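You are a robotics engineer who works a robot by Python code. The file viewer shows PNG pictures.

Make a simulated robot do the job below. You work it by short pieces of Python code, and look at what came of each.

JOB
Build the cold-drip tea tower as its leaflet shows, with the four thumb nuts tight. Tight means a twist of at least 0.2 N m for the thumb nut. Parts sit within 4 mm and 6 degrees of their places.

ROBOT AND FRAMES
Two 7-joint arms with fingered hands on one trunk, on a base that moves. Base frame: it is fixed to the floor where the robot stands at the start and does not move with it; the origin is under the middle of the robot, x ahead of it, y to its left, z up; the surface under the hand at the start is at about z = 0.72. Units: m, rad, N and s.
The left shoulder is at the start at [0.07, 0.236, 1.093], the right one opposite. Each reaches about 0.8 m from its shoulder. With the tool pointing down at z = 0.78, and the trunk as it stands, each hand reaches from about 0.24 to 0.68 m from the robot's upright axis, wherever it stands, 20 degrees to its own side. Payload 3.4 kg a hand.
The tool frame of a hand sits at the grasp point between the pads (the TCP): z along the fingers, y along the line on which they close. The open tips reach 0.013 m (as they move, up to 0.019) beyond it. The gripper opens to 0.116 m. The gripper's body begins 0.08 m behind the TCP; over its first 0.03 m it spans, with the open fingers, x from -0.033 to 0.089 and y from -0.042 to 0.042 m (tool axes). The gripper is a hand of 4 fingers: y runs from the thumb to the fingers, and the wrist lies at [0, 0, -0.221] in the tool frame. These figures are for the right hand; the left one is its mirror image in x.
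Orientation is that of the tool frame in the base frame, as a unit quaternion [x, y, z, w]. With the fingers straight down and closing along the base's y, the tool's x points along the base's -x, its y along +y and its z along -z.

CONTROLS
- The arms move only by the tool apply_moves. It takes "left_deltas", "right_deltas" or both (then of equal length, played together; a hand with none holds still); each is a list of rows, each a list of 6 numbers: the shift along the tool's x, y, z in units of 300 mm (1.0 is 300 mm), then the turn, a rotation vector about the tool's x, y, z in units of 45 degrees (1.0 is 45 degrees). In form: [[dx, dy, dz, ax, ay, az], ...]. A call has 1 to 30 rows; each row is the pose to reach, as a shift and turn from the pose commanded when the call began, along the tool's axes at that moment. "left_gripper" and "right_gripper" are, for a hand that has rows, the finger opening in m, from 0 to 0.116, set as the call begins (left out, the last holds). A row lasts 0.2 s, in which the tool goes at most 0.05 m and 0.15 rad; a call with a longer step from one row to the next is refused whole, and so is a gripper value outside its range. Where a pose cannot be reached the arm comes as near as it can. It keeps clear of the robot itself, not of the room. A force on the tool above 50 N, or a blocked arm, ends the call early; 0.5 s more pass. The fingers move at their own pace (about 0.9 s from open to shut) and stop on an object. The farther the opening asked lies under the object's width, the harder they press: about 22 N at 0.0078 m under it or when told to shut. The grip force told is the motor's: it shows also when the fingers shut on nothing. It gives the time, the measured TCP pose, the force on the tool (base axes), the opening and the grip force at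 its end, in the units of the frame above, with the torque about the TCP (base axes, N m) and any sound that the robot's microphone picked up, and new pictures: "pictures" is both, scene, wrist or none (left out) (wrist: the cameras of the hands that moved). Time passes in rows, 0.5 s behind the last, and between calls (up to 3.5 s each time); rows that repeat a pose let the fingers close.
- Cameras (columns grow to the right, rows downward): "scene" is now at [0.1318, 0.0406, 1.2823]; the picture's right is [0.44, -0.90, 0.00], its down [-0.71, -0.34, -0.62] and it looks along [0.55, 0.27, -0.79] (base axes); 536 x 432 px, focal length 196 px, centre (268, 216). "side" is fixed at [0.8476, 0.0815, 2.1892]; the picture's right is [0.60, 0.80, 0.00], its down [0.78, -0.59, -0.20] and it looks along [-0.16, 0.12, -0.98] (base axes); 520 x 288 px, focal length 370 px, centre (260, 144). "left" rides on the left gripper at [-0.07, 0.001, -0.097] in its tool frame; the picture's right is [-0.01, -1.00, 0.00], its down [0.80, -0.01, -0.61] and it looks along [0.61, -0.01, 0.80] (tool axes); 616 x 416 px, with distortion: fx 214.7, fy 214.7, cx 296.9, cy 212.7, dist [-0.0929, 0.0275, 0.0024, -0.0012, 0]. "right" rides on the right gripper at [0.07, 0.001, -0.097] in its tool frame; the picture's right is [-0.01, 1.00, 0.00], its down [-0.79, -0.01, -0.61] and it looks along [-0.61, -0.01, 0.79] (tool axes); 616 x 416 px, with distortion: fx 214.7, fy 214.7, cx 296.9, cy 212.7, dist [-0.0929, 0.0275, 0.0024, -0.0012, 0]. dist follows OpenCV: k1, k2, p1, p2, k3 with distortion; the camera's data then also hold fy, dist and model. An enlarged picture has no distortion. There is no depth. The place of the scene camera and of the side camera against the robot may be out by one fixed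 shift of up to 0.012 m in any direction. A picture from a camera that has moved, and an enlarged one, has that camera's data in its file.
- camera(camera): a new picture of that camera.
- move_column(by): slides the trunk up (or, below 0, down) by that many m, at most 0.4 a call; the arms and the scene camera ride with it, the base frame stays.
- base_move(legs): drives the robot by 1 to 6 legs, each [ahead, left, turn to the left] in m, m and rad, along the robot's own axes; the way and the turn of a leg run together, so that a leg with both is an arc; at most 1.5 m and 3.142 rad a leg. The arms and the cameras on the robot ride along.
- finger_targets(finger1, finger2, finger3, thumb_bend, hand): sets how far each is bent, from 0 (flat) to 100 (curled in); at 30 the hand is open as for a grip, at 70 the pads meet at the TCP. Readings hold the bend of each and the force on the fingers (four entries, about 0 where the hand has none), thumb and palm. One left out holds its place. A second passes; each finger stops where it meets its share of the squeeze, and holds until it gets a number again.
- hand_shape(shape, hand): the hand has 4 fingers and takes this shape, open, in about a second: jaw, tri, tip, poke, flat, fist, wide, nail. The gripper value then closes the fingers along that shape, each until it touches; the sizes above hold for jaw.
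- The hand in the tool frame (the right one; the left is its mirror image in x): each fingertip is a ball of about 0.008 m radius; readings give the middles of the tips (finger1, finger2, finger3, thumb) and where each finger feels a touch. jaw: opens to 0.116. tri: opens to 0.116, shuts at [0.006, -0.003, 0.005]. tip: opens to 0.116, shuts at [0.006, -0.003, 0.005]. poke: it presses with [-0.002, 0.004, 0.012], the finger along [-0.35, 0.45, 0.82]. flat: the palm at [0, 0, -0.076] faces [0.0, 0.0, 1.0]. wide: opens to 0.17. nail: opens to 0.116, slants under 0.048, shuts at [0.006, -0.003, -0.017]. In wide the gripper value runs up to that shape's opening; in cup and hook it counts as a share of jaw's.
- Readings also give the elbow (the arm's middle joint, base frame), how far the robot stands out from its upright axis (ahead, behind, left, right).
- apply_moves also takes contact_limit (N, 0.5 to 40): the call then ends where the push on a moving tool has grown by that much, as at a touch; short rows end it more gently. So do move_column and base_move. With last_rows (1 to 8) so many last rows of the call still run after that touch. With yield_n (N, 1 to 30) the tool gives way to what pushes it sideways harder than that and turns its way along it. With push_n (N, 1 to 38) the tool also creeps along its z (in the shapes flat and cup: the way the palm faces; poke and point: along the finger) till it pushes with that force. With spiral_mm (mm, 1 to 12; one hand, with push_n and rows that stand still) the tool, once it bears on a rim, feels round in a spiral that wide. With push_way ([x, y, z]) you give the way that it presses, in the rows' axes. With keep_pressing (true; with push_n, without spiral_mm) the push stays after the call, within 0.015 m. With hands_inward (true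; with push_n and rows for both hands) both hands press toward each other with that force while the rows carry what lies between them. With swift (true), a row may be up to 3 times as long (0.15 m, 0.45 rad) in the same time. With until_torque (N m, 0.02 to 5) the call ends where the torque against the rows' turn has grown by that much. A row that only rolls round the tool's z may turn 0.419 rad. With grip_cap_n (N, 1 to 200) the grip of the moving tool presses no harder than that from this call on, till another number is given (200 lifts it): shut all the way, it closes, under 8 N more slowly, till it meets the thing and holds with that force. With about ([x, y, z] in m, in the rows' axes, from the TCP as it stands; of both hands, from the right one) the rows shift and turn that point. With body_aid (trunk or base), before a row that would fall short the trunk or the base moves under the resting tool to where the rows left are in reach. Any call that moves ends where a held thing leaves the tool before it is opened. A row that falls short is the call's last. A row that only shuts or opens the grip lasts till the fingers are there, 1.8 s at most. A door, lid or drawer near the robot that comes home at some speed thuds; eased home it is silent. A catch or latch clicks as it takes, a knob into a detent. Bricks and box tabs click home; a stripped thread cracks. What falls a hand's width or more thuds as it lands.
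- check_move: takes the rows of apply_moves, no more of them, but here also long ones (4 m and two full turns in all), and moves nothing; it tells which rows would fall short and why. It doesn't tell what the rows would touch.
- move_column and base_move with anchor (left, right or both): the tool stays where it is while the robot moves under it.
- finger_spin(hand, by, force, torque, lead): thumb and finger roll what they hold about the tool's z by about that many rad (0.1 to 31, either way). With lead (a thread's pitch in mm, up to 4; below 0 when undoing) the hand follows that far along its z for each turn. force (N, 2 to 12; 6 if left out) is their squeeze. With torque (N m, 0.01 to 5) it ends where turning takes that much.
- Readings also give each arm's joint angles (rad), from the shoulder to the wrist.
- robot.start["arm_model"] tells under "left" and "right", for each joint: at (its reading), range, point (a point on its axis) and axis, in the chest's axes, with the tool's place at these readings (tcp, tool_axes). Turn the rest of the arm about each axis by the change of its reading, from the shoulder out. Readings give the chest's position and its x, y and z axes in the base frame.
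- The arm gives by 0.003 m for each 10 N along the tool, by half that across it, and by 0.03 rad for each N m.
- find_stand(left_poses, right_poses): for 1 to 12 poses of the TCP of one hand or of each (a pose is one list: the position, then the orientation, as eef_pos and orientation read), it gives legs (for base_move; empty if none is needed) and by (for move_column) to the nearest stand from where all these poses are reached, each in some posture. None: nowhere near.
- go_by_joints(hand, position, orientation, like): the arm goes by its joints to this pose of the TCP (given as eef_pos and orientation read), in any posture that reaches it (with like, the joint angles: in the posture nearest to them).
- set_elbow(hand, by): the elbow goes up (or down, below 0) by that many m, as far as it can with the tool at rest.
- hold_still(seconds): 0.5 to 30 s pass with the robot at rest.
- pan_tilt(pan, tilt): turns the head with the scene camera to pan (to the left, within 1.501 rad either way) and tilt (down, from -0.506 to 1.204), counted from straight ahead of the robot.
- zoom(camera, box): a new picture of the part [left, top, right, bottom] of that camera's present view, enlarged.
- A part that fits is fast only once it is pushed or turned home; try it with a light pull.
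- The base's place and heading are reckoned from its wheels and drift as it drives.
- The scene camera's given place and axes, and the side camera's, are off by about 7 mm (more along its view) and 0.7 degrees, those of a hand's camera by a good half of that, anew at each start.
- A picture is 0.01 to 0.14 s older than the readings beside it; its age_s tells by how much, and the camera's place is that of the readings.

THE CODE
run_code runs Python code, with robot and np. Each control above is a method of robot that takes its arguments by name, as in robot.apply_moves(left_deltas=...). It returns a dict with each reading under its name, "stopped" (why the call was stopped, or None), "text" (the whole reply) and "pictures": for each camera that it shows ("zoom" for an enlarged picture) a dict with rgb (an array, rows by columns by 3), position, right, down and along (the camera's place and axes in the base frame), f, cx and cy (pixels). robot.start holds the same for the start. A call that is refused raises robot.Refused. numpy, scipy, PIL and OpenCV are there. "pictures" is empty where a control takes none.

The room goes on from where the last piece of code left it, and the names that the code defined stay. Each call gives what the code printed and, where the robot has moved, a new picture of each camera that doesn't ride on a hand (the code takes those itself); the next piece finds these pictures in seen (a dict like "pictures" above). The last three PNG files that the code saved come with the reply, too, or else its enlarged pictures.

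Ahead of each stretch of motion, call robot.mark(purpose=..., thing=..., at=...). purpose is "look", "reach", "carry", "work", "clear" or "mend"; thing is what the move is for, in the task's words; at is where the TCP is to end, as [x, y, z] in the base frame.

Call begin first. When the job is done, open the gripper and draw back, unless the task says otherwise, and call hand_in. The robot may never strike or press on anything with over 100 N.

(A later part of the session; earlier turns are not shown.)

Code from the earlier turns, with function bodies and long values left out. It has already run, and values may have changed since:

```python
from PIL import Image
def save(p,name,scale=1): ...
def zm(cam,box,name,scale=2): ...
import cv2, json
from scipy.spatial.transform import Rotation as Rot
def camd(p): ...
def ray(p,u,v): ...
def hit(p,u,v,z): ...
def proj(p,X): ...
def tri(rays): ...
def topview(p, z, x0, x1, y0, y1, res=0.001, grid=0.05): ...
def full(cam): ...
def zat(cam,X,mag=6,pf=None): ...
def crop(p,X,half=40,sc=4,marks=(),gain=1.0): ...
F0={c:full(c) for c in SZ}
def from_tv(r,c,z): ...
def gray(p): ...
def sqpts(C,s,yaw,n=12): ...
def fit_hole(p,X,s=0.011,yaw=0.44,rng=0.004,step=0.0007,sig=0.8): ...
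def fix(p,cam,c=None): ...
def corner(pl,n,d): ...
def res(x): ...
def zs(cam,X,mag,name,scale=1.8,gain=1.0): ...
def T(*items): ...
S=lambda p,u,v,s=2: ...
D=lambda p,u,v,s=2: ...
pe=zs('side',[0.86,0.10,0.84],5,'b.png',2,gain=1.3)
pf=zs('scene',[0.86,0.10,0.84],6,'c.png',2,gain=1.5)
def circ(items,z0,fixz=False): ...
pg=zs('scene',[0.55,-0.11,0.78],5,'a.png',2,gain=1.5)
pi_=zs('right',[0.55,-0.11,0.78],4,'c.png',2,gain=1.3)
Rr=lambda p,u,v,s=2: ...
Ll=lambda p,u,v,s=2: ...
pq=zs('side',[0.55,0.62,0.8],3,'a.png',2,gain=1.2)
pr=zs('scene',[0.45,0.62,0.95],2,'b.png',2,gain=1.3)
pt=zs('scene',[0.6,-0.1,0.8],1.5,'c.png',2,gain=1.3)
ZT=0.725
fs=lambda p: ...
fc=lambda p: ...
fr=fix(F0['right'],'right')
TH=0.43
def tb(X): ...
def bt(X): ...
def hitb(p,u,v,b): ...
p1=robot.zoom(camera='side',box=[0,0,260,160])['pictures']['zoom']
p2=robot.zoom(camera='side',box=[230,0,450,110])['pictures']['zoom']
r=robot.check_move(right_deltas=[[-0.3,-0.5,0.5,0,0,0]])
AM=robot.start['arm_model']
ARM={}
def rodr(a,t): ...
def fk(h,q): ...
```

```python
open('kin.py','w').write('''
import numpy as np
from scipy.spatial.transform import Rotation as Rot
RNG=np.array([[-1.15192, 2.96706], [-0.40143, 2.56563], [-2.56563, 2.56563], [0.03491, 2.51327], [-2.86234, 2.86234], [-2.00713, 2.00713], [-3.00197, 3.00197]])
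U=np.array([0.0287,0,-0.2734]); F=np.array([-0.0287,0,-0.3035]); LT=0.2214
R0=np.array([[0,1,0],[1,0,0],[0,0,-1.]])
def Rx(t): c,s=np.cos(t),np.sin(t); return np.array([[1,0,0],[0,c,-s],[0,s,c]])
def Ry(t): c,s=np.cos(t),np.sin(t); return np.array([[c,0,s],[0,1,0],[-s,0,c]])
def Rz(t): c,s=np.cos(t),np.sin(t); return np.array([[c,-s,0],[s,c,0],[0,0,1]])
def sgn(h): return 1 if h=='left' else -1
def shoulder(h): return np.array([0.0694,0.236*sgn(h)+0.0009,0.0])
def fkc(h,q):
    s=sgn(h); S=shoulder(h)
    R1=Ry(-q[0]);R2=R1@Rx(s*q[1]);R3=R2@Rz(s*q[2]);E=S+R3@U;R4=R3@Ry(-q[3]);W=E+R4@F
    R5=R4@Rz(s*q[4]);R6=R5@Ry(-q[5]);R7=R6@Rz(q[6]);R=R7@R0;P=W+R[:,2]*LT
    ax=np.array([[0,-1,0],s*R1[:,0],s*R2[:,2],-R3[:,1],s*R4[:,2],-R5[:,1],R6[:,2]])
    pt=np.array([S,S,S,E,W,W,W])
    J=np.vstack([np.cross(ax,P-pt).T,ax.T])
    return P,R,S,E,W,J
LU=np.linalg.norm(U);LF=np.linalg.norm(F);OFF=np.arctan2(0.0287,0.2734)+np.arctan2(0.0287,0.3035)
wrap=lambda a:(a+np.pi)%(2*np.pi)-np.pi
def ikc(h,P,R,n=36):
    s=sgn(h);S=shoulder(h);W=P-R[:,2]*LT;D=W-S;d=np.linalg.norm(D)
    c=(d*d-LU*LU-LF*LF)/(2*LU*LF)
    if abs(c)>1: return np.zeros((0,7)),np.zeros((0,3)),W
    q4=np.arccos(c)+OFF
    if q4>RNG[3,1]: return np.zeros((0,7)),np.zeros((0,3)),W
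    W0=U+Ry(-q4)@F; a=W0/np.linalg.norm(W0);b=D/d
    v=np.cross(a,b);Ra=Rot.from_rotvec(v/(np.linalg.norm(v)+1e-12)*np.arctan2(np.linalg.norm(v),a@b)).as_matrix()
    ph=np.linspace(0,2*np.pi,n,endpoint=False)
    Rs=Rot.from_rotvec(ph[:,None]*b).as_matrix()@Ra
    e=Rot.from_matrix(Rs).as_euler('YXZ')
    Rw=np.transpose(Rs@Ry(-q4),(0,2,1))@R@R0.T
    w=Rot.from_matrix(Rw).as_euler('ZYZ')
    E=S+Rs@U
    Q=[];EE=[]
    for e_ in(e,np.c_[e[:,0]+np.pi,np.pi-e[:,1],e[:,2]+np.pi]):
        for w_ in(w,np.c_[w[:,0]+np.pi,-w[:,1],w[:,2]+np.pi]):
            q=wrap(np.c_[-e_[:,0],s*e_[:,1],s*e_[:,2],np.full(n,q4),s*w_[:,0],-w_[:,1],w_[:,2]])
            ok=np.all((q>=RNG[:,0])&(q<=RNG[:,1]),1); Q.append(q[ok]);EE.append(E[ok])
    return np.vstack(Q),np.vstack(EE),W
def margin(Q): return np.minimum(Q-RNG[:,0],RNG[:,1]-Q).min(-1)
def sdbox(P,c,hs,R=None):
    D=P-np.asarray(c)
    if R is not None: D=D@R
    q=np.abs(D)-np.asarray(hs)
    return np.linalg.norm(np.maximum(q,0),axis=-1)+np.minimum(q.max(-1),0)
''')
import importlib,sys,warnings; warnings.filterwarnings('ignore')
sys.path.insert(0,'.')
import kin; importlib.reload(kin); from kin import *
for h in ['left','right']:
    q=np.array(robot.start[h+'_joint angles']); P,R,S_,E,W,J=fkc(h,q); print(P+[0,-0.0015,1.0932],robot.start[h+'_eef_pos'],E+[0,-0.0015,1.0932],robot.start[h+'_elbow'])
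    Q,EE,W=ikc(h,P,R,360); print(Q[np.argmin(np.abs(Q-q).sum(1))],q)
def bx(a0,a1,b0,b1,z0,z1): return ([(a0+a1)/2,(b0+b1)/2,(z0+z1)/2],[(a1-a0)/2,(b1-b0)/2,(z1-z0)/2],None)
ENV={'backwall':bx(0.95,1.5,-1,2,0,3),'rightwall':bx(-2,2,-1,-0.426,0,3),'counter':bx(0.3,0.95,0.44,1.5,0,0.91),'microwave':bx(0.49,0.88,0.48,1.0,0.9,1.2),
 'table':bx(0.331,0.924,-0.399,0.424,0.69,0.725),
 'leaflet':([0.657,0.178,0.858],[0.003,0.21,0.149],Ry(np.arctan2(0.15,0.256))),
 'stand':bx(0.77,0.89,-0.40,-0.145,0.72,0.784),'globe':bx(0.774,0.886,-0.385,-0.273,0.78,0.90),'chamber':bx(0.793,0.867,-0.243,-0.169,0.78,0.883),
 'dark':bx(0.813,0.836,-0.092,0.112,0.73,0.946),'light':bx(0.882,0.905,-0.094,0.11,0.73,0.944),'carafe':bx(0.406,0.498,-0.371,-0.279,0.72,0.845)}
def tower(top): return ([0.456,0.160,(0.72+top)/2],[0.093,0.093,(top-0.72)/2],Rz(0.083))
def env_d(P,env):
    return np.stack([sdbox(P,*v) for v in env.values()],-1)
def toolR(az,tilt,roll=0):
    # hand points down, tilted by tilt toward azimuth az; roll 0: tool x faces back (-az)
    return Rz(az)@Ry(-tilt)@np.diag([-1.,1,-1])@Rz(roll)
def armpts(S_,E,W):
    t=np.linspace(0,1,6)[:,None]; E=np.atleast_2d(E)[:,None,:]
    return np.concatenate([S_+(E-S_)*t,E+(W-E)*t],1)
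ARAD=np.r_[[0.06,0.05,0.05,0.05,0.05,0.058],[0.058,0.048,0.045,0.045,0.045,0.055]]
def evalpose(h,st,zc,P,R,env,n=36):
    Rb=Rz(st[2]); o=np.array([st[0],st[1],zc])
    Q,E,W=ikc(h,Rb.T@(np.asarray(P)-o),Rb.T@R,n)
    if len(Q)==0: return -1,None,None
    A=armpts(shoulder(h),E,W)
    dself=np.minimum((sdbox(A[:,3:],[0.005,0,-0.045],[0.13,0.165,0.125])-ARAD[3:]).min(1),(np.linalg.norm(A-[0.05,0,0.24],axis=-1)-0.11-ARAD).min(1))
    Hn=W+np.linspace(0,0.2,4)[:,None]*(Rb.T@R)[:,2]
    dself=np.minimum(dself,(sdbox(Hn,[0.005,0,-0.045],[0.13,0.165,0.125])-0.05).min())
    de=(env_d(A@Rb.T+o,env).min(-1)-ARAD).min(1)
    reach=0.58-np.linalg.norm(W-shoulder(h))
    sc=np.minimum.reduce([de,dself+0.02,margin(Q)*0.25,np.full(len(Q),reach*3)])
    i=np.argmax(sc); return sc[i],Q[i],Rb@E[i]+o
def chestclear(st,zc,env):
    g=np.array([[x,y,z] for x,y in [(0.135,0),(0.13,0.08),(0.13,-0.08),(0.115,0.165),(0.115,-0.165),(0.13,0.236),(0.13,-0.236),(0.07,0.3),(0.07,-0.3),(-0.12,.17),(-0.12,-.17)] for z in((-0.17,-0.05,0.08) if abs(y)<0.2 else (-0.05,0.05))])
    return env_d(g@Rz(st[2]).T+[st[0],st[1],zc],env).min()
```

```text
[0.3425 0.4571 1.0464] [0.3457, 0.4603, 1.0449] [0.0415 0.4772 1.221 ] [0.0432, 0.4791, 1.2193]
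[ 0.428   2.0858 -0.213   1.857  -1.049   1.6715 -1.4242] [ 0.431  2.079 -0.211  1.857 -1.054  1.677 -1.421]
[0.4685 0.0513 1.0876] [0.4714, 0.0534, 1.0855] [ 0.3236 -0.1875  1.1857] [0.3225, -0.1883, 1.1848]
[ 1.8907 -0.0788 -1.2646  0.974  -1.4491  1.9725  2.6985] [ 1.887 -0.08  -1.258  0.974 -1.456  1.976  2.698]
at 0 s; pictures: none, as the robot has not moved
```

```python
import itertools,time
def E_(drop=(),tw=None):
    e={k:v for k,v in ENV.items() if k not in drop}
    if tw: e['tower']=tower(tw)
    return e
TC=np.array([0.456,0.160]); TY=0.083
def hole(n,z): return corner([TC[0],TC[1],z,TY],n,0.1485)
d2r=np.pi/180
def opts(azs,tilts,rolls=(0,)): return [toolR(a*d2r,t*d2r,r*d2r) for a in azs for t in tilts for r in rolls]
TASK={
 'carafe':([0.452,-0.325,0.83],opts([-60,-30,0],[0,15]),E_(['carafe'])),
 'carafe_put':([*TC,0.86],opts([30,60],[0,15]),E_(['carafe'])),
 'L1':([0.896,0.0995,0.895],opts([0],[15,25]),E_(['carafe'],0.94)),
 'L4':([0.891,-0.0845,0.895],opts([0],[15,25]),E_(['carafe'],0.94)),
 'Lfr':(hole('fr',0.9),opts([5,95],[20]),E_(['carafe'],0.94)),
 'Lfl':(hole('fl',0.9),opts([5,95],[20]),E_(['carafe'],0.94)),
 'brown':([0.653,-0.257,0.75],opts([0,90],[0]),E_(['carafe'],0.94)),
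 'chamber':([0.83,-0.206,0.86],opts([0],[0,15]),E_(['carafe','chamber'],0.94)),
 'D1':([0.827,0.102,0.9],opts([0],[15,25]),E_(['carafe','light'],1.14)),
 'Dfr':(hole('fr',1.1),opts([5,95],[20]),E_(['carafe'],1.04)),
 'Dfl':(hole('fl',1.1),opts([5,95],[20]),E_(['carafe'],1.04)),
 'black':([0.465,-0.147,0.75],opts([90,-90],[0]),E_(['carafe'],1.14)),
 'globe':([0.83,-0.329,0.89],opts([-20],[0,15]),E_(['carafe','globe','chamber'],1.14)),
}
def best(h,st,name,zs_=np.arange(1.0,1.44,0.06),n=24):
    P,Rs,env=TASK[name]; out=(-1,None,None,None)
    for zc in zs_:
        cc=chestclear(st,zc,env)
        for i,R in enumerate(Rs):
            s,q,e=evalpose(h,st,zc,P,R,env,n); s=min(s,cc)
            if s>out[0]: out=(s,zc,i,q,e)
    return out
t=time.time()
print(' '*20,list(TASK))
for st in [(0.12,0.03,0.6),(0.15,0.0,0.5),(0.17,0.0,0.35),(0.15,0.03,0.45),(0.17,-0.03,0.6),(0.19,0.0,0.25),(0.13,0.0,0.7)]:
    print(st,np.array([best('right',st,k)[0] for k in TASK]).round(3))
print(time.time()-t)
```

```text
['carafe', 'carafe_put', 'L1', 'L4', 'Lfr', 'Lfl', 'brown', 'chamber', 'D1', 'Dfr', 'Dfl', 'black', 'globe']
(0.12, 0.03, 0.6) [0.067 0.13  0.075 0.082 0.114 0.113 0.086 0.121 0.077 0.088 0.101 0.116 0.062]
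(0.15, 0.0, 0.5) [0.058 0.118 0.075 0.082 0.109 0.104 0.086 0.116 0.077 0.068 0.101 0.08  0.062]
(0.17, 0.0, 0.35) [0.056 0.105 0.029 0.082 0.103 0.082 0.086 0.108 0.075 0.046 0.082 0.081 0.062]
(0.15, 0.03, 0.45) [0.063 0.119 0.075 0.082 0.11  0.094 0.086 0.118 0.077 0.071 0.093 0.087 0.062]
(0.17, -0.03, 0.6) [0.045 0.117 0.075 0.082 0.101 0.101 0.086 0.114 0.077 0.051 0.103 0.083 0.062]
(0.19, 0.0, 0.25) [0.054 0.087 0.006 0.082 0.099 0.057 0.077 0.097 0.057 0.027 0.057 0.073 0.062]
(0.13, 0.0, 0.7) [0.046 0.131 0.075 0.082 0.113 0.113 0.086 0.121 0.077 0.084 0.097 0.119 0.062]
4.577539682388306
at 0 s; pictures: none, as the robot has not moved
```

```python
st=(0.125,0.03,0.55)
ZS=np.arange(1.04,1.44,0.055)
print(ZS)
for k in TASK:
    b=best('right',st,k,n=48)
    print(k.ljust(12),np.array([best('right',st,k,[z],48)[0] for z in ZS]).round(3),b[2],b[3].round(2),b[4].round(2))
TASK['strainer']=([0.498,0.327,0.805],opts([0,30,-30,180],[0],[0,180]),E_(['carafe'],0.93))
TASK['strainer_put']=([*TC,1.13],opts([0,30,-30,180],[0],[0,180]),E_(['carafe'],1.03))
for k in ['strainer','strainer_put']:
    b=best('left',st,k,n=48)
    print(k.ljust(12),np.array([best('left',st,k,[z],48)[0] for z in ZS]).round(3),b[2],b[3].round(2),b[4].round(2))
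TASK['nutD']=([0.861,0.187,0.735],opts([90],[0,15,30,45])+opts([60],[15,30,45]),E_(['carafe','light','dark','chamber'],1.15))
TASK['lid']=([0.858,0.293,0.752],opts([90],[0,15,30,45])+opts([60],[15,30,45]),E_(['carafe','light','dark','chamber','globe'],1.25))
for st2 in [(0.2,0.0,0.7),(0.2,-0.03,0.9),(0.22,-0.05,0.8),(0.24,-0.06,0.9),(0.25,-0.08,1.1),(0.28,-0.1,1.2)]:
    print(st2,[(round(b[0],3),b[1],b[2]) for b in [best('right',st2,k,np.arange(0.95,1.3,0.04),48) for k in ['nutD','lid']]])
```

```text
[1.04  1.095 1.15  1.205 1.26  1.315 1.37  1.425]
carafe       [0.005 0.009 0.024 0.046 0.051 0.05  0.057 0.071] 1 [-0.88  0.21  0.41  1.73  0.23 -0.91  0.22] [ 0.18 -0.29  1.23]
carafe_put   [0.097 0.095 0.102 0.119 0.128 0.131 0.121 0.108] 0 [ 1.32  0.53 -1.84  1.98  1.21 -1.3   0.02] [ 0.57 -0.11  1.17]
L1           [ 0.07   0.075  0.075  0.064  0.024 -1.    -1.    -1.   ] 1 [ 1.8   0.48 -2.24  0.86  1.75 -1.02  0.64] [ 0.58 -0.09  1.16]
L4           [ 0.082  0.082  0.082  0.082  0.082  0.082  0.048 -1.   ] 1 [ 2.13  1.05 -2.1   1.25  1.55 -1.29  0.86] [ 0.54 -0.25  1.07]
Lfr          [-1.    -1.    -1.    -1.     0.013  0.028  0.073  0.122] 1 [ 0.87  0.81 -2.05  2.04  0.31 -0.77  0.88] [ 0.53 -0.21  1.28]
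Lfl          [0.077 0.08  0.08  0.08  0.098 0.113 0.104 0.092] 1 [ 1.29  0.38 -1.98  2.03  0.82 -0.99  0.78] [ 0.56 -0.07  1.22]
brown        [ 0.086  0.086  0.086  0.086  0.086  0.086  0.086 -1.   ] 0 [ 2.26  0.08  2.13  1.97 -2.15 -0.85  2.64] [ 0.52 -0.06  1.16]
chamber      [ 0.095  0.098  0.105  0.11   0.121  0.121  0.071 -1.   ] 1 [ 0.31  0.59  0.34  1.26  0.4  -1.52  1.48] [ 0.47 -0.22  1.04]
D1           [ 0.077  0.077  0.077  0.077  0.077  0.069  0.058 -1.   ] 0 [ 2.11  0.52 -2.25  1.02  1.96 -1.35  0.67] [ 0.56 -0.12  1.11]
Dfr          [ 0.079  0.033  0.023 -1.    -1.    -1.    -1.     0.003] 1 [ 2.58  0.89 -1.44  2.05 -0.62  1.64 -1.89] [ 0.49 -0.25  1.17]
Dfl          [0.092 0.092 0.098 0.078 0.079 0.08  0.08  0.083] 1 [ 2.53  0.4  -1.56  1.68  2.41 -1.47  1.27] [ 0.48 -0.12  1.22]
black        [-1.    -1.     0.004  0.046  0.084  0.087  0.088  0.113] 0 [ 0.65  0.88 -2.12  1.42  0.48 -0.43  1.12] [ 0.5  -0.25  1.26]
globe        [ 0.062  0.062  0.062  0.062  0.062  0.062  0.039 -1.   ] 1 [ 1.5   0.34  1.14  1.18 -1.18 -1.74  2.09] [ 0.58 -0.1   0.99]
strainer     [ 0.064  0.064  0.064  0.064  0.064  0.064  0.061 -1.   ] 0 [ 1.38  0.26 -2.    1.32  1.49 -1.06  2.14] [0.26 0.45 1.18]
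strainer_put [0.049 0.061 0.072 0.083 0.089 0.094 0.094 0.093] 0 [ 1.54  0.13 -1.57  1.77 -1.6   1.58 -0.48] [0.29 0.42 1.35]
(0.2, 0.0, 0.7) [(np.float64(0.034), np.float64(0.95), 3), (np.float64(-0.013), np.float64(0.95), 6)]
(0.2, -0.03, 0.9) [(np.float64(0.034), np.float64(0.95), 3), (np.float64(0.007), np.float64(0.95), 3)]
(0.22, -0.05, 0.8) [(np.float64(0.034), np.float64(0.95), 2), (np.float64(0.013), np.float64(0.95), 3)]
(0.24, -0.06, 0.9) [(np.float64(0.034), np.float64(0.95), 1), (np.float64(0.037), np.float64(0.95), 3)]
(0.25, -0.08, 1.1) [(np.float64(0.038), np.float64(0.95), 4), (np.float64(0.037), np.float64(0.95), 3)]
(0.28, -0.1, 1.2) [(np.float64(0.049), np.float64(0.95), 4), (np.float64(0.04), np.float64(1.11), 4)]
at 0 s; pictures: none, as the robot has not moved
```

```python
p3=robot.zoom(camera='scene',box=[150,270,400,432])['pictures']['zoom']
Image.fromarray(np.clip(p3['rgb']*2.2,0,255).astype(np.uint8)).resize((1072,864),Image.LANCZOS).save('a.png')
p4=robot.zoom(camera='left',box=[200,90,520,400])['pictures']['zoom']
Image.fromarray(np.clip(p4['rgb']*1.3,0,255).astype(np.uint8)).resize((1232,832),Image.LANCZOS).save('b.png')
p5=robot.zoom(camera='left',box=[0,200,300,416])['pictures']['zoom']
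Image.fromarray(np.clip(p5['rgb']*1.3,0,255).astype(np.uint8)).resize((1232,832),Image.LANCZOS).save('c.png')
```

```text
at 0 s; pictures: a.png, b.png, c.png
```

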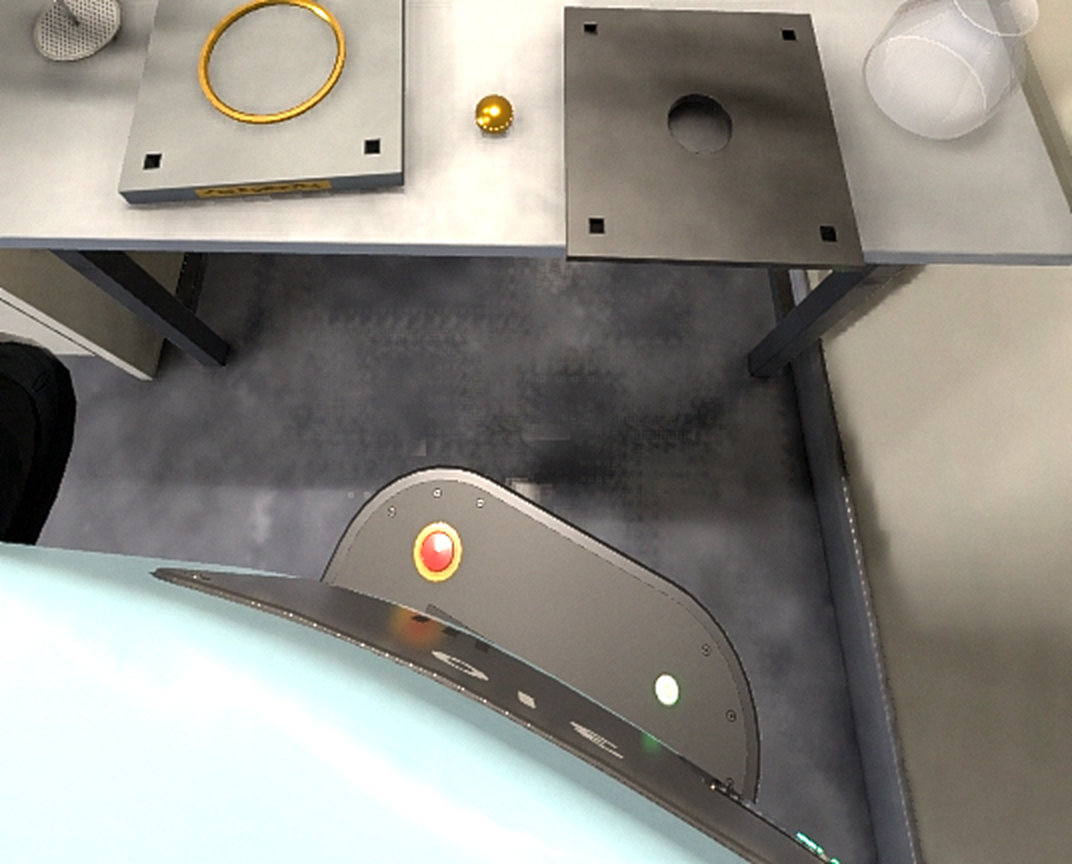

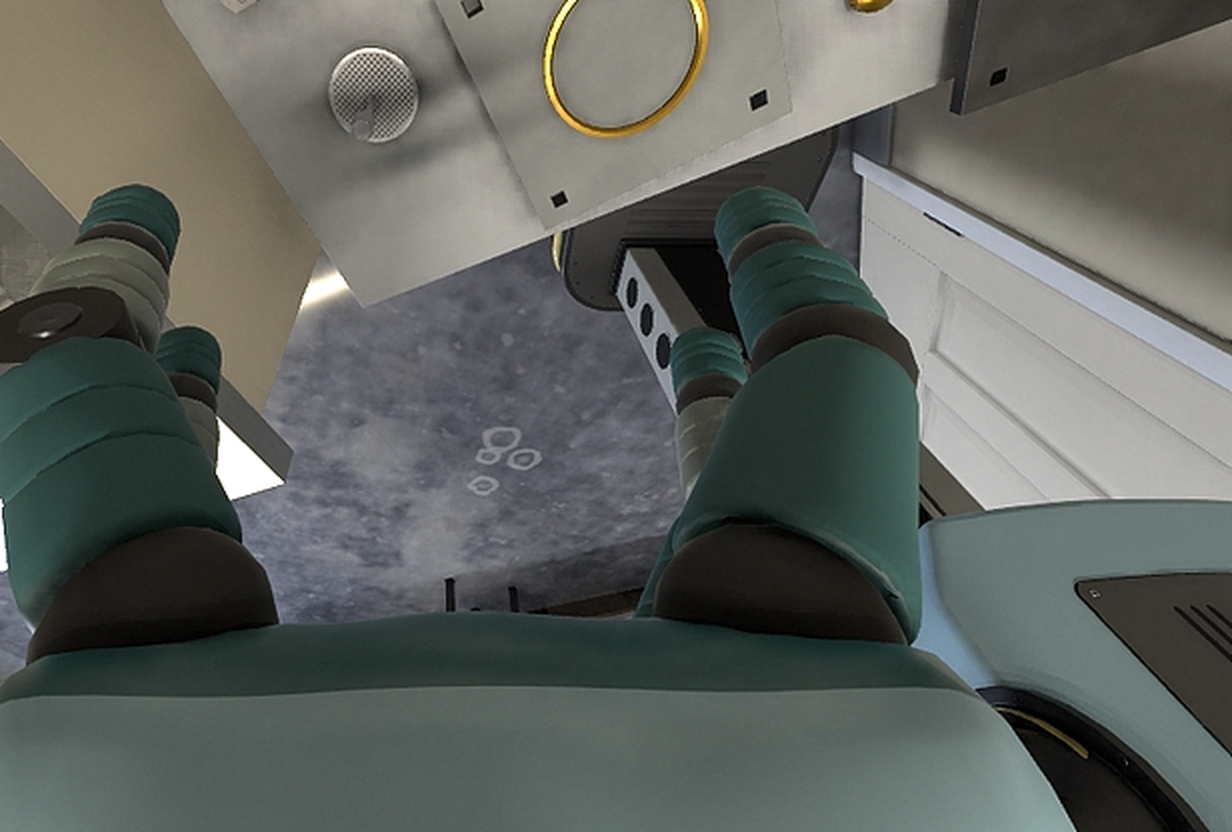

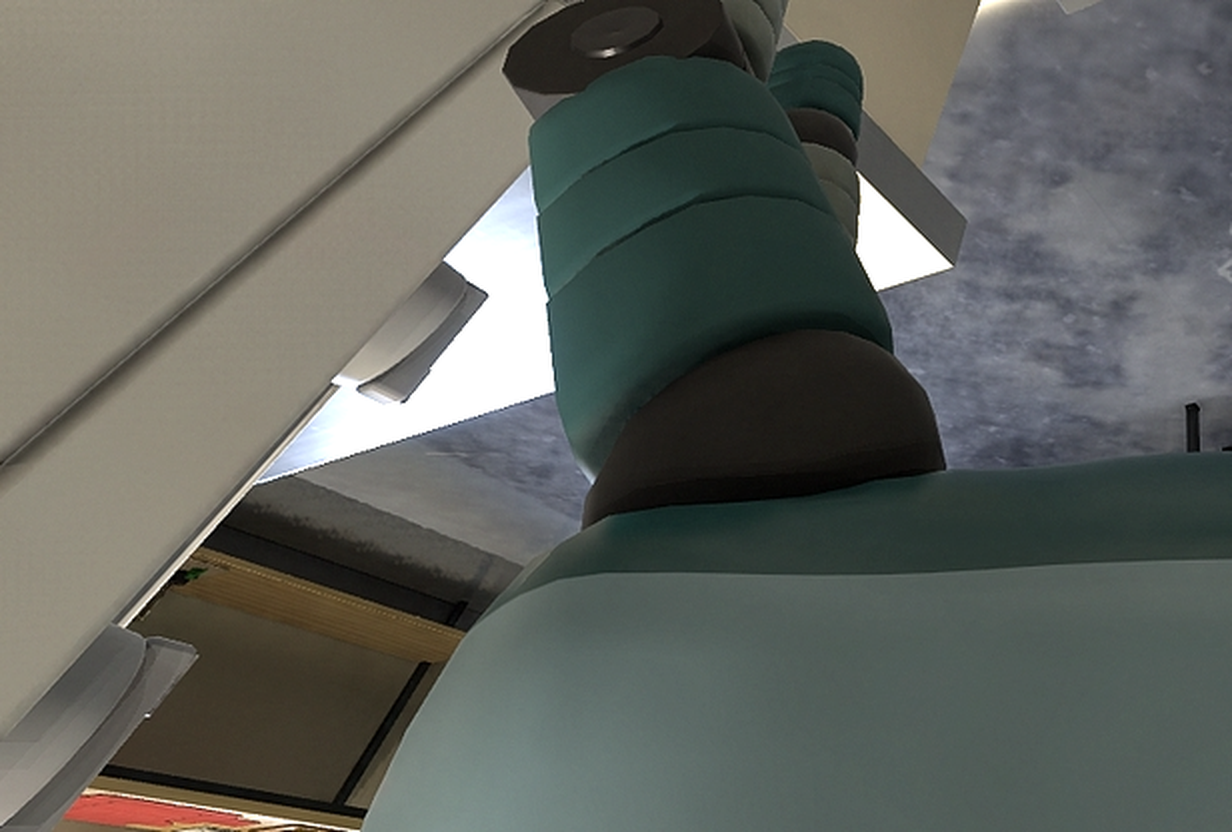

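```python
for n,(u,v),z in [('right foot',(750,375),0),('left foot',(228,360),0),('baseboard',(792,365),0),('baseboard2',(862,790),0),('cab',(150,380),0.1)]: print(n,tb(hit(fc(p3),u/2,v/2,z)))
print('base outline',[hit(fc(p3),u/2,v/2,0.2).round(3) for u,v in [(322,580),(440,467),(570,520),(690,590),(758,730)]])
fl=lambda p:fix(p,'left')
print('counter corner',tb(hit(fl(p4),284/2,483/2,0.908)))
ENV['counter']=bx(0.32,0.95,0.44,1.5,0,0.91)
def baseclear(st):
    r=0.1; pts=np.array([[sx*(0.263-r),sy*(0.215-r),0.1] for sx in np.linspace(-1,1,7) for sy in np.linspace(-1,1,5)])
    env={'w':bx(-2,2,-1,-0.41,0,3),'l1':bx(0.35,0.39,-0.385,-0.345,0,.7),'l2':bx(0.35,0.39,0.37,0.41,0,.7),'c':bx(0.35,1,0.45,1.5,0,.9)}
    d=env_d(pts@Rz(st[2]).T+[st[0],st[1],0],env).min()-r
    m=np.array([[x,y,0.71] for x in(-0.2,-0.03) for y in(-0.1,0,0.1)])
    return min(d,env_d(m@Rz(st[2]).T+[st[0],st[1],0],{'t':ENV['table']}).min())
envD=E_(['carafe','light','dark','chamber'],1.15)
TASK['nutD']=([0.861,0.187,0.735],opts([90],[0])+opts([120,90],[10]),envD)
TASK['lid']=([0.858,0.293,0.752],opts([90],[0,15,30])+opts([110],[15,30]),E_(['carafe','light','dark','chamber','globe'],1.25))
t=time.time();out=[]
for a in [0.2,0.25,0.3]:
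  for b in [-0.15,-0.1,-0.05]:
    for psi in [0.3,0.6,0.9,1.2]:
        s2=(a,b,psi); bc=baseclear(s2)
        if bc<0.02: continue
        b1=best('right',s2,'nutD',np.arange(0.97,1.2,0.05),24); b2=best('right',s2,'lid',np.arange(0.97,1.2,0.05),24)
        out.append((min(b1[0],b2[0]),s2,round(bc,3),round(b1[0],3),b1[1],b1[2],round(b2[0],3),b2[1],b2[2],chestclear(s2,1.05,envD).round(3)))
for o in sorted(out,key=lambda o:-o[0])[:10]: print([float(np.round(x,3)) if np.isscalar(x) else x for x in o[1:]])
print(time.time()-t)
```

```text
right foot [ 0.3891 -0.3507  0.    ]
left foot [0.3996 0.378  0.    ]
baseboard [ 0.4024 -0.4115  0.    ]
baseboard2 [-0.019  -0.4052  0.    ]
cab [0.3559 0.4424 0.1   ]
base outline [array([0.068, 0.225, 0.2  ]), array([0.208, 0.161, 0.2  ]), array([0.225, 0.012, 0.2  ]), array([ 0.222, -0.122,  0.2  ]), array([ 0.149, -0.213,  0.2  ])]
counter corner [0.33   0.4731 0.908 ]
[(0.25, -0.05, 0.9), 0.021, 0.034, 1.12, 0.0, 0.029, 1.17, 2.0, 0.037]
[(0.2, -0.05, 1.2), 0.044, 0.034, 1.17, 2.0, 0.028, 1.12, 1.0, 0.052]
[(0.2, -0.05, 0.9), 0.061, 0.016, 1.12, 2.0, -0.008, 1.12, 2.0, 0.064]
[(0.25, -0.05, 0.6), 0.049, -0.007, 1.12, 2.0, -0.031, 0.97, 2.0, 0.035]
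[(0.2, -0.1, 0.3), 0.052, -1.0, None, None, -1.0, None, None, 0.06]
[(0.2, -0.1, 0.6), 0.023, -1.0, None, None, -1.0, None, None, 0.102]
[(0.2, -0.05, 0.3), 0.102, -1.0, None, None, -1.0, None, None, 0.07]
[(0.2, -0.05, 0.6), 0.073, -1.0, None, None, -1.0, None, None, 0.068]
[(0.25, -0.1, 0.3), 0.05, -1.0, None, None, -1.0, None, None, 0.049]
[(0.25, -0.1, 0.6), 0.023, -1.0, None, None, -1.0, None, None, 0.062]
0.3222768306732178
at 0 s; pictures: none, as the robot has not moved
```

```python
def overlay(p,cam,polys,name=None,scale=2,gain=1.3,col=(0,255,255),dots=False):
    q=fix(p,cam); im=cv2.resize(np.clip(np.asarray(p['rgb'])*gain,0,255).astype(np.uint8),None,fx=scale,fy=scale,interpolation=cv2.INTER_CUBIC)
    for P in polys:
        uv=proj(q,np.atleast_2d(P))*scale-0.5
        if dots or len(uv)==1:
            for u,v in uv: cv2.circle(im,(int(u*8),int(v*8)),10,col,-1,cv2.LINE_AA,3)
        else: cv2.polylines(im,[(uv*8).astype(np.int32)],False,col,1,cv2.LINE_AA,3)
    if name: Image.fromarray(im).save(name)
    return im
def ring(c,r,z,n=48):
    t=np.linspace(0,2*np.pi,n+1); return np.c_[c[0]+r*np.cos(t),c[1]+r*np.sin(t),np.full(n+1,z)]
cc=[0.5468,-0.1076]
pol=[ring(cc,r,z) for r,z in [(0.0465,0.728),(0.0465,0.78),(0.0235,0.825),(0.0267,0.8436)]]
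overlay(pg,'scene',pol,'a.png',dots=True,gain=1.6);overlay(pi_,'right',pol,'b.png',dots=True)
pz=zat('scene',bt([0.456,0.16,0.75]),4); pz2=zat('left',bt([0.456,0.16,0.75]),3)
overlay(pz2,'left',[ring([0.3478,0.3356],r,0.755) for r in (0.05,0.055)],'c.png',dots=True,gain=1.0)
```

```text
at 0 s; pictures: a.png, b.png, c.png
```

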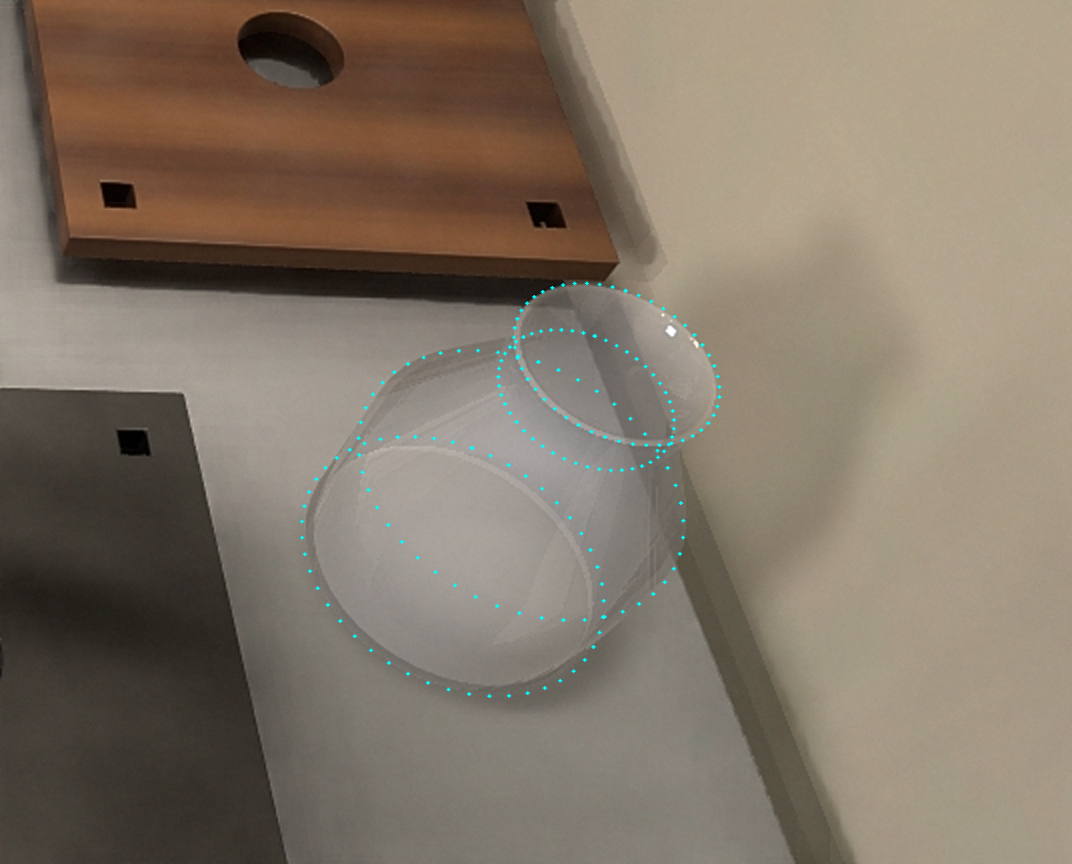

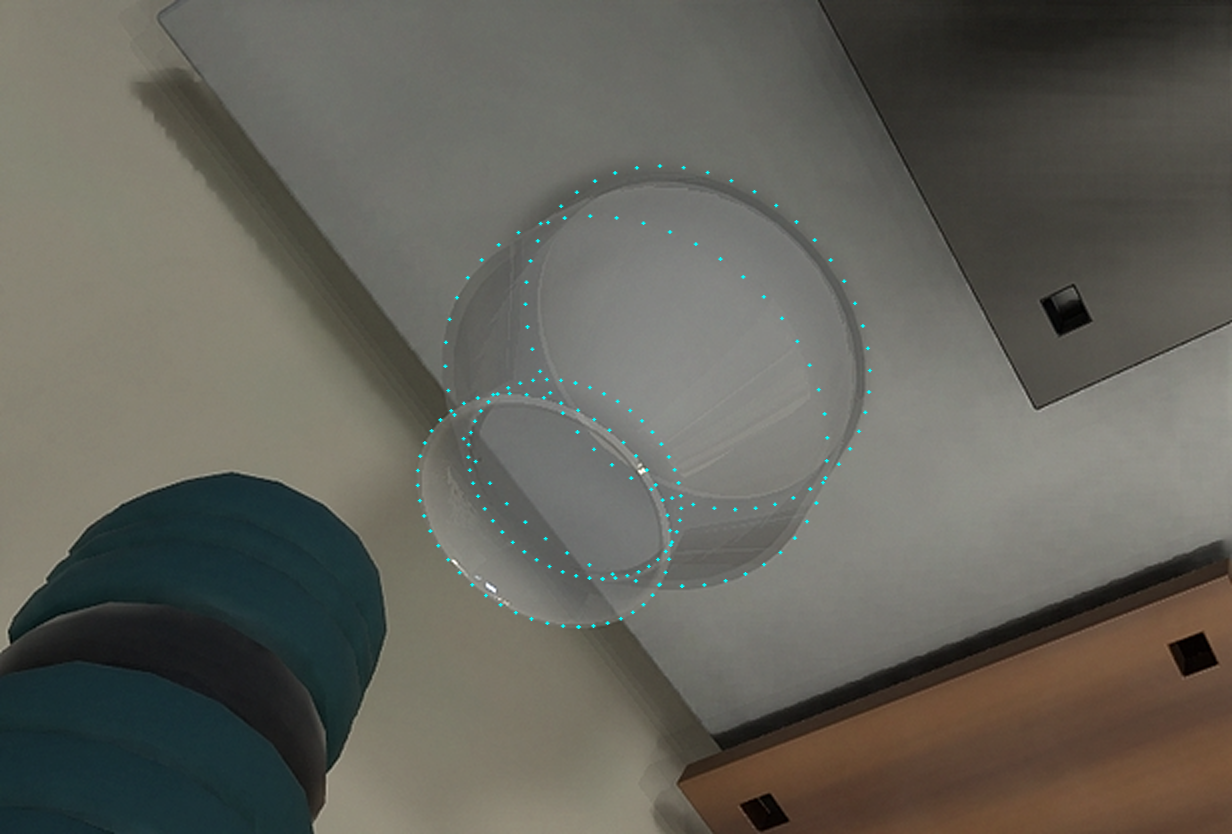

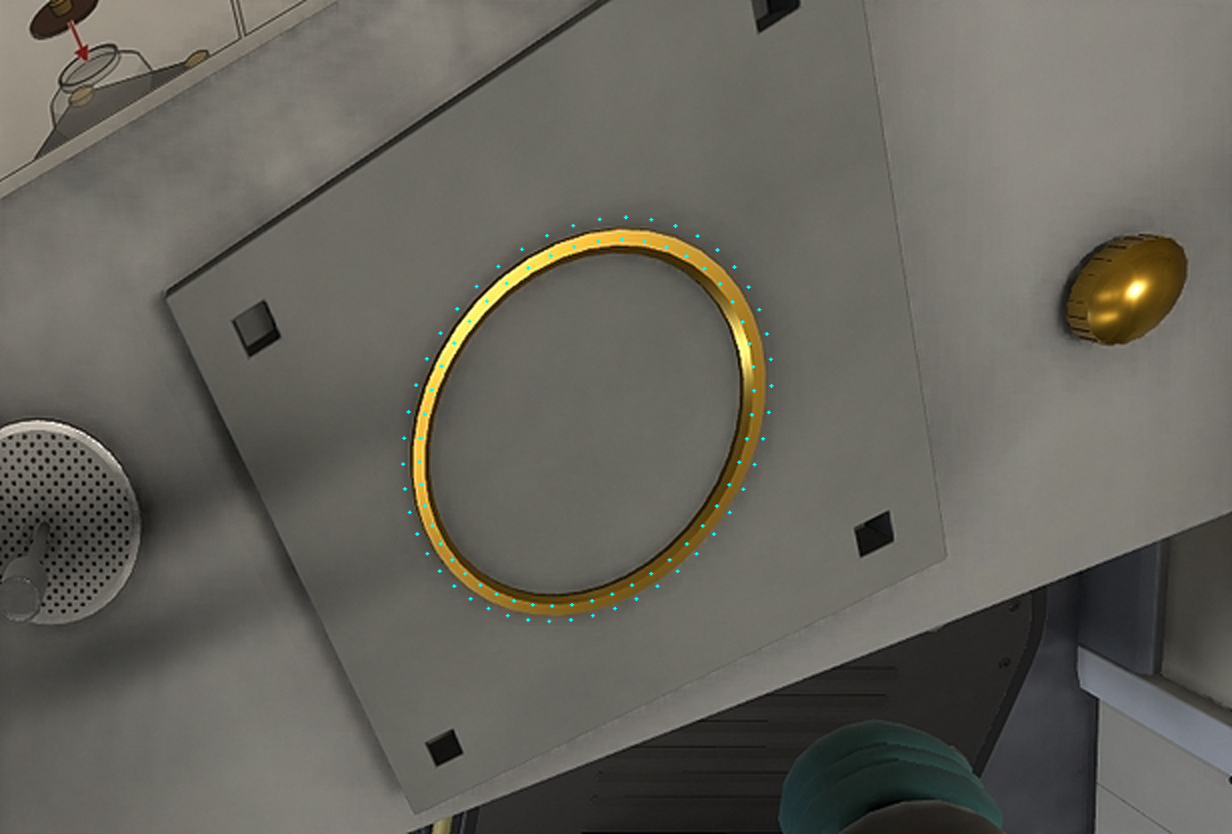

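```python
from scipy.spatial.transform import Slerp
from scipy.interpolate import CubicSpline, PchipInterpolator
ST=dict(robot.start); LOG=[]
def upd(r):
    global ST
    if 'right_eef_pos' in r: ST={k:v for k,v in r.items() if k!='pictures'}; LOG.append(ST)
    return r
def pose(h): return np.array(ST[h+'_eef_pos'],float),Rot.from_quat(ST[h+'_orientation']).as_matrix()
RT=Rz(TH)
def show(h,r=None):
    P,R=pose(h)
    print(h,'t=%.1f'%ST['clock'],'stop:',ST['stopped'],'| P',P,'tb',tb(P),'zaxis',R[:,2].round(3),'yaw %.3f'%np.arctan2(-R[1,0],-R[0,0]),'\n   F',ST[h+'_wrist_force'],'T',ST[h+'_ft_torque'],'gap',ST[h+'_finger_gap'],'grip',ST[h+'_grip_force'],'ff',ST[h+'_finger forces'],
      '\n   q',ST[h+'_joint angles'],'elbow tb',tb(np.array(ST[h+'_elbow'])).round(3),'chest',ST['chest position'])
    known=set(robot.start.keys())
    ex={k:v for k,v in ST.items() if k not in known}
    if ex: print('   extra',ex)
def mkpath(P0,R0_,wps,v=0.04,w=0.13,nmin=1,ease=True):
    # wps: list of (P,R) or (P,rotvec-from-start in base axes); smooth through them
    Ps=[P0]+[np.asarray(p,float) for p,_ in wps]; Rs=[R0_]
    for _,R in wps: Rs.append(Rs[-1] if R is None else R)
    seg=[max(np.linalg.norm(Ps[i+1]-Ps[i])/v,Rot.from_matrix(Rs[i].T@Rs[i+1]).magnitude()/w,1e-3) for i in range(len(wps))]
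    s=np.r_[0,np.cumsum(seg)]
    f=PchipInterpolator(s,np.array(Ps)); sl=Slerp(s,Rot.from_matrix(Rs))
    ss=np.linspace(0,s[-1],400); PP=f(ss); RR=sl(ss)
    c=np.r_[0,np.cumsum(np.maximum(np.linalg.norm(np.diff(PP,axis=0),axis=1)/v,(RR[:-1].inv()*RR[1:]).magnitude()/w)+1e-9)]
    L=c[-1]
    if ease and L>3:
        n=max(nmin,int(np.ceil(L+1.5))); sp=np.ones(n); sp[0]=0.6; sp[-1]=0.35; sp[-2]=0.75
    else:
        n=max(nmin,int(np.ceil(L))); sp=np.ones(n)
    u=np.cumsum(sp)/sp.sum()*L; si=np.clip(np.interp(u,c,ss),0,s[-1])
    return [(p,R) for p,R in zip(f(si),sl(si).as_matrix())]
def torows(P0,R0_,path):
    return [[float(x) for x in np.r_[R0_.T@(p-P0)/0.3,Rot.from_matrix(R0_.T@R).as_rotvec()/(np.pi/4)]] for p,R in path]
def chest():
    return np.array(ST['chest position']),Rz(np.arctan2(ST['chest axes'][0][1],ST['chest axes'][0][0]))
def handpts(h,P,R):
    m=1 if h=='right' else -1
    L=[([0,0,-0.221],0.05),([0,0,-0.17],0.043),([0,0,-0.125],0.04),([0,0.012,-0.1],0.035),([0,-0.012,-0.1],0.035),([0.072*m,0,-0.1],0.022)]
    return np.array([P+R@np.array(a) for a,_ in L]),np.array([b for _,b in L])
def sim(h,path,env,q=None,verbose=True,ch=None):
    o,Rb=ch or chest(); q=np.array(ST[h+'_joint angles'] if q is None else q,float); worst=(9,); out=[]
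    for k,(p,R) in enumerate(path):
        pc_,Rc=Rb.T@(p-o),Rb.T@R
        for it in range(30):
            P,Rq,S_,E,W,J=fkc(h,q); e=np.r_[pc_-P,Rot.from_matrix(Rc@Rq.T).as_rotvec()]
            if np.abs(e).max()<2e-4: break
            dq=J.T@np.linalg.solve(J@J.T+1e-5*np.eye(6),e); dq*=min(1,0.04/np.abs(dq).max()); q=q+dq
        A=tb(armpts(S_,E,W)[0]@Rb.T+o); d=env_d(A,env)-ARAD[:,None]; H,hr=handpts(h,p,R); dh=env_d(tb(H),env)-hr[:,None]
        i,j=np.unravel_index(np.argmin(d),d.shape); i2,j2=np.unravel_index(np.argmin(dh),dh.shape)
        ds=(sdbox(armpts(S_,E,W)[0][3:],[0.005,0,-0.045],[0.13,0.165,0.125])-ARAD[3:]).min()
        out.append((k,q.copy(),tb(Rb@E+o),d.min(),list(env)[j],i,dh.min(),list(env)[j2],i2,np.abs(e).max(),ds))
    if verbose:
        st_=max(1,len(out)//5)
        for k,q_,E,d,n,i,dh,n2,i2,e,ds in out[::st_]+[out[-1]]: print(k,q_.round(2),'E',E.round(2),'arm %.3f %s%d hand %.3f %s%d err %.3f self %.3f'%(d,n,i,dh,n2,i2,e,ds))
        print('MIN arm %.3f hand %.3f jointmargin %.2f'%(min(o_[3] for o_ in out),min(o_[6] for o_ in out),min(margin(o_[1]) for o_ in out)))
    return q
def plan(h,wps,**k):
    P,R=pose(h); return mkpath(P,R,wps,**k)
def check(h,path):
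    P,R=pose(h); rows=torows(P,R,path)
    if len(rows)>30: rows=rows[len(rows)%2::2] if False else [rows[int(round(i))] for i in np.linspace(0,len(rows)-1,30)]
    return robot.check_move(**{h+'_deltas':rows})['text'].split('\n'+h+' fingertips')[0]
def run(h,path,grip=None,hold=0,**k):
    path=list(path)+[path[-1]]*hold; r=None
    while path:
        P,R=pose(h); n=len(path); m=n if n<=30 else int(np.ceil(n/np.ceil(n/30)))
        a={h+'_deltas':torows(P,R,path[:m])}
        if grip is not None: a[h+'_gripper']=float(grip); grip=None
        r=upd(robot.apply_moves(**a,**k)); path=path[m:]
        if r['stopped']: break
    return r
def down(yaw,tilt=0,az=None):
    # tool down, tool -x toward 'yaw' (base frame); fingers lean by tilt toward az (base frame)
    az=yaw if az is None else az
    return Rz(az)@Ry(-tilt)@Rz(yaw-az)@np.diag([-1.,1,-1])
print(ST['right_eef_pos'],ST['right_orientation'])
CAR=np.array([0.5468,-0.1076,0.8436])
Rg=down(-1.45)
pth=plan('right',[(CAR+[-0.02,0.02,0.11],down(-1.2)),(CAR+[0,0,0.05],Rg),(CAR+[0,0,-0.008],Rg)])
sim('right',pth,E_(['carafe']));print(len(pth),check('right',pth))
```

```text
[0.4714, 0.0534, 1.0855] [0.0, 1.0, -0.001, -0.001]
0 [ 1.86 -0.04 -1.24  1.02 -1.47  1.99  3.51] E [ 0.22 -0.31  1.18] arm 0.054 rightwall5 hand 0.218 rightwall0 err 0.000 self 0.051
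3 [ 1.8   0.14 -1.26  1.2  -1.48  1.97  3.17] E [ 0.21 -0.36  1.16] arm 0.007 rightwall5 hand 0.169 rightwall0 err 0.000 self 0.071
6 [ 1.71  0.28 -1.3   1.32 -1.52  1.91  2.86] E [ 0.19 -0.4   1.14] arm -0.029 rightwall5 hand 0.124 rightwall0 err 0.000 self 0.088
9 [ 1.61  0.39 -1.35  1.36 -1.58  1.81  2.59] E [ 0.17 -0.42  1.11] arm -0.053 rightwall5 hand 0.082 rightwall0 err 0.000 self 0.099
12 [ 1.48  0.43 -1.42  1.32 -1.68  1.66  2.39] E [ 0.17 -0.43  1.07] arm -0.062 rightwall5 hand 0.050 rightwall0 err 0.000 self 0.103
14 [ 1.42  0.43 -1.45  1.31 -1.72  1.59  2.4 ] E [ 0.17 -0.43  1.06] arm -0.061 rightwall5 hand 0.050 rightwall0 err 0.000 self 0.102
MIN arm -0.062 hand 0.050 jointmargin -0.51
15 right hand would fall short: row 8, 9, 10, 11, 12, 13, 14, 15 (row 8: joint 3, 7 at its end (1 is at the shoulder); short by 0.011 m and 0.07 rad; another posture of the arm reaches the last pose; with body_aid the robot looks for a place from which the rows are in reach)
at 0 s; pictures: scene, side
```

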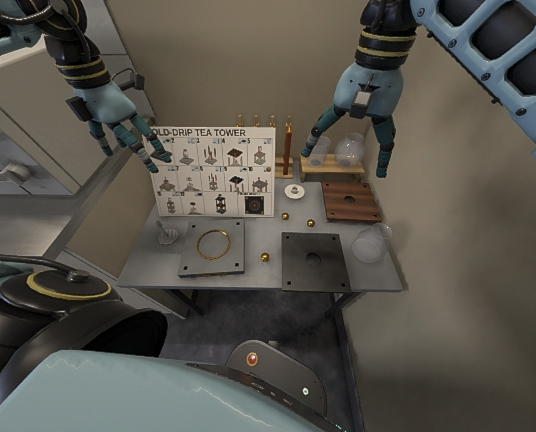

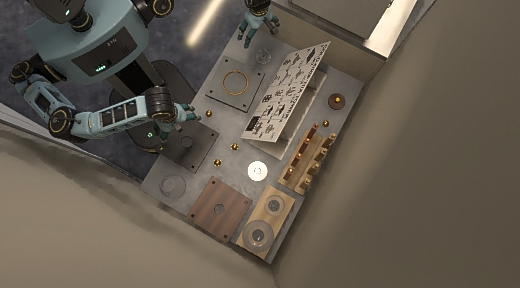

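```python
s_=open('kin.py').read().replace('R6@Rz(q[6])','R6@Rz(s*q[6])').replace('-R5[:,1],R6[:,2]]','-R5[:,1],s*R6[:,2]]').replace('-w_[:,1],w_[:,2]]','-w_[:,1],s*w_[:,2]]')
open('kin.py','w').write(s_); importlib.reload(kin); from kin import *
for h in ['left','right']:
    P,R,S_,E,W,J=fkc(h,np.array(ST[h+'_joint angles'])); print(Rot.from_matrix(R.T@pose(h)[1]).as_rotvec(),P+chest()[0]-pose(h)[0])
def postures(h,P,R,env,n=36,ch=None,branch=1,pr=True):
    o,Rb=ch or chest(); Q,E,W=ikc(h,Rb.T@(P-o),Rb.T@R,n); out=[]
    for q,e in zip(Q,E):
        if branch and q[5]*branch<0: continue
        A=armpts(shoulder(h),e,W)[0]
        ds=(sdbox(A[3:],[0.005,0,-0.045],[0.13,0.165,0.125])-ARAD[3:]).min()
        d=(env_d(tb(A@Rb.T+o),env)-ARAD[:,None]); out.append((q,d.min(),ds,tb(Rb@e+o)))
        if pr: print(q.round(2),'E',tb(Rb@e+o).round(2),'clr %.3f %s self %.3f mar %.2f'%(d.min(),list(env)[np.argmin(d.min(0))],ds,margin(q)))
    return out
for z,tl in [(0.05,0),(-0.008,0)]:
    print(z);postures('right',CAR+[0,0,z],down(0.3,tl),E_(['carafe']));
```

```text
Traceback (most recent call last):
  File "code27", line 3, in <module>
    open('kin.py','w').write(s_); importlib.reload(kin); from kin import *
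                                  ~~~~~~~~~~~~~~~~^^^^^
ImportError: module kin not in sys.modules
at 0 s; pictures: none, as the robot has not moved
```

```python
exec(open('kin.py').read())
for h in ['left','right']:
    P,R,S_,E,W,J=fkc(h,np.array(ST[h+'_joint angles'])); print(Rot.from_matrix(R.T@pose(h)[1]).as_rotvec(),P+chest()[0]-pose(h)[0])
def postures(h,P,R,env,n=36,ch=None,branch=1,pr=True):
    o,Rb=ch or chest(); Q,E,W=ikc(h,Rb.T@(P-o),Rb.T@R,n); out=[]
    for q,e in zip(Q,E):
        if branch and q[5]*branch<0: continue
        A=armpts(shoulder(h),e,W)[0]
        ds=(sdbox(A[3:],[0.005,0,-0.045],[0.13,0.165,0.125])-ARAD[3:]).min()
        d=(env_d(tb(A@Rb.T+o),env)-ARAD[:,None]); out.append((q,d.min(),ds,tb(Rb@e+o)))
        if pr: print(q.round(2),'E',tb(Rb@e+o).round(2),'clr %.3f %s self %.3f mar %.2f'%(d.min(),list(env)[np.argmin(d.min(0))],ds,margin(q)))
    return out
for z,tl in [(0.05,0),(-0.008,0)]:
    print(z);postures('right',CAR+[0,0,z],down(0.3,tl),E_(['carafe']));
```

```text
[0.0012 0.0018 0.0017] [-0.0014  0.0012  0.0015]
[0.0042 0.0032 0.0005] [-0.0011  0.0023  0.0021]
0.05
[ 2.16  0.18 -2.47  1.31 -0.72  1.13  1.92] E [ 0.17 -0.37  1.23] clr -0.001 rightwall self 0.068 mar 0.10
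[ 2.08  0.26 -2.32  1.31 -0.89  1.2   2.  ] E [ 0.17 -0.39  1.21] clr -0.021 rightwall self 0.079 mar 0.25
[ 1.99  0.33 -2.16  1.31 -1.06  1.28  2.06] E [ 0.17 -0.41  1.19] clr -0.037 rightwall self 0.089 mar 0.41
[ 1.89  0.39 -1.99  1.31 -1.21  1.38  2.1 ] E [ 0.17 -0.42  1.16] clr -0.050 rightwall self 0.096 mar 0.58
[ 1.77  0.42 -1.81  1.31 -1.35  1.47  2.13] E [ 0.17 -0.43  1.14] clr -0.059 rightwall self 0.101 mar 0.53
[ 1.65  0.44 -1.62  1.31 -1.5   1.57  2.15] E [ 0.17 -0.43  1.11] clr -0.063 rightwall self 0.103 mar 0.43
[ 1.53  0.43 -1.43  1.31 -1.64  1.67  2.15] E [ 0.17 -0.43  1.09] clr -0.062 rightwall self 0.103 mar 0.33
[ 1.41  0.41 -1.25  1.31 -1.78  1.77  2.13] E [ 0.17 -0.42  1.06] clr -0.057 rightwall self 0.100 mar 0.23
[ 1.3   0.36 -1.08  1.31 -1.93  1.87  2.1 ] E [ 0.17 -0.42  1.03] clr -0.047 rightwall self 0.095 mar 0.14
[ 1.2   0.3  -0.91  1.31 -2.09  1.96  2.06] E [ 0.18 -0.4   1.01] clr -0.034 rightwall self 0.088 mar 0.04
-0.008
[ 2.04  0.17 -2.48  1.31 -0.79  1.03  1.95] E [ 0.19 -0.37  1.2 ] clr -0.005 rightwall self 0.073 mar 0.08
[ 1.97  0.25 -2.33  1.31 -0.96  1.1   2.02] E [ 0.18 -0.39  1.18] clr -0.024 rightwall self 0.083 mar 0.23
[ 1.88  0.32 -2.17  1.31 -1.13  1.19  2.08] E [ 0.18 -0.41  1.16] clr -0.040 rightwall self 0.091 mar 0.39
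[ 1.78  0.38 -2.    1.31 -1.28  1.28  2.12] E [ 0.17 -0.42  1.13] clr -0.051 rightwall self 0.098 mar 0.56
[ 1.66  0.42 -1.83  1.31 -1.43  1.38  2.14] E [ 0.17 -0.43  1.11] clr -0.059 rightwall self 0.102 mar 0.62
[ 1.54  0.43 -1.64  1.31 -1.58  1.48  2.15] E [ 0.17 -0.43  1.08] clr -0.062 rightwall self 0.103 mar 0.52
[ 1.42  0.43 -1.45  1.31 -1.72  1.58  2.14] E [ 0.17 -0.43  1.06] clr -0.061 rightwall self 0.102 mar 0.42
[ 1.3   0.41 -1.27  1.31 -1.86  1.68  2.12] E [ 0.16 -0.42  1.03] clr -0.055 rightwall self 0.098 mar 0.32
[ 1.19  0.37 -1.09  1.31 -2.01  1.78  2.08] E [ 0.16 -0.41  1.01] clr -0.045 rightwall self 0.092 mar 0.23
[ 1.09  0.31 -0.93  1.31 -2.17  1.87  2.03] E [ 0.17 -0.4   0.98] clr -0.030 rightwall self 0.084 mar 0.14
[ 1.    0.23 -0.77  1.31 -2.33  1.94  1.96] E [ 0.17 -0.38  0.96] clr -0.012 rightwall self 0.074 mar 0.06
at 0 s; pictures: none, as the robot has not moved
```

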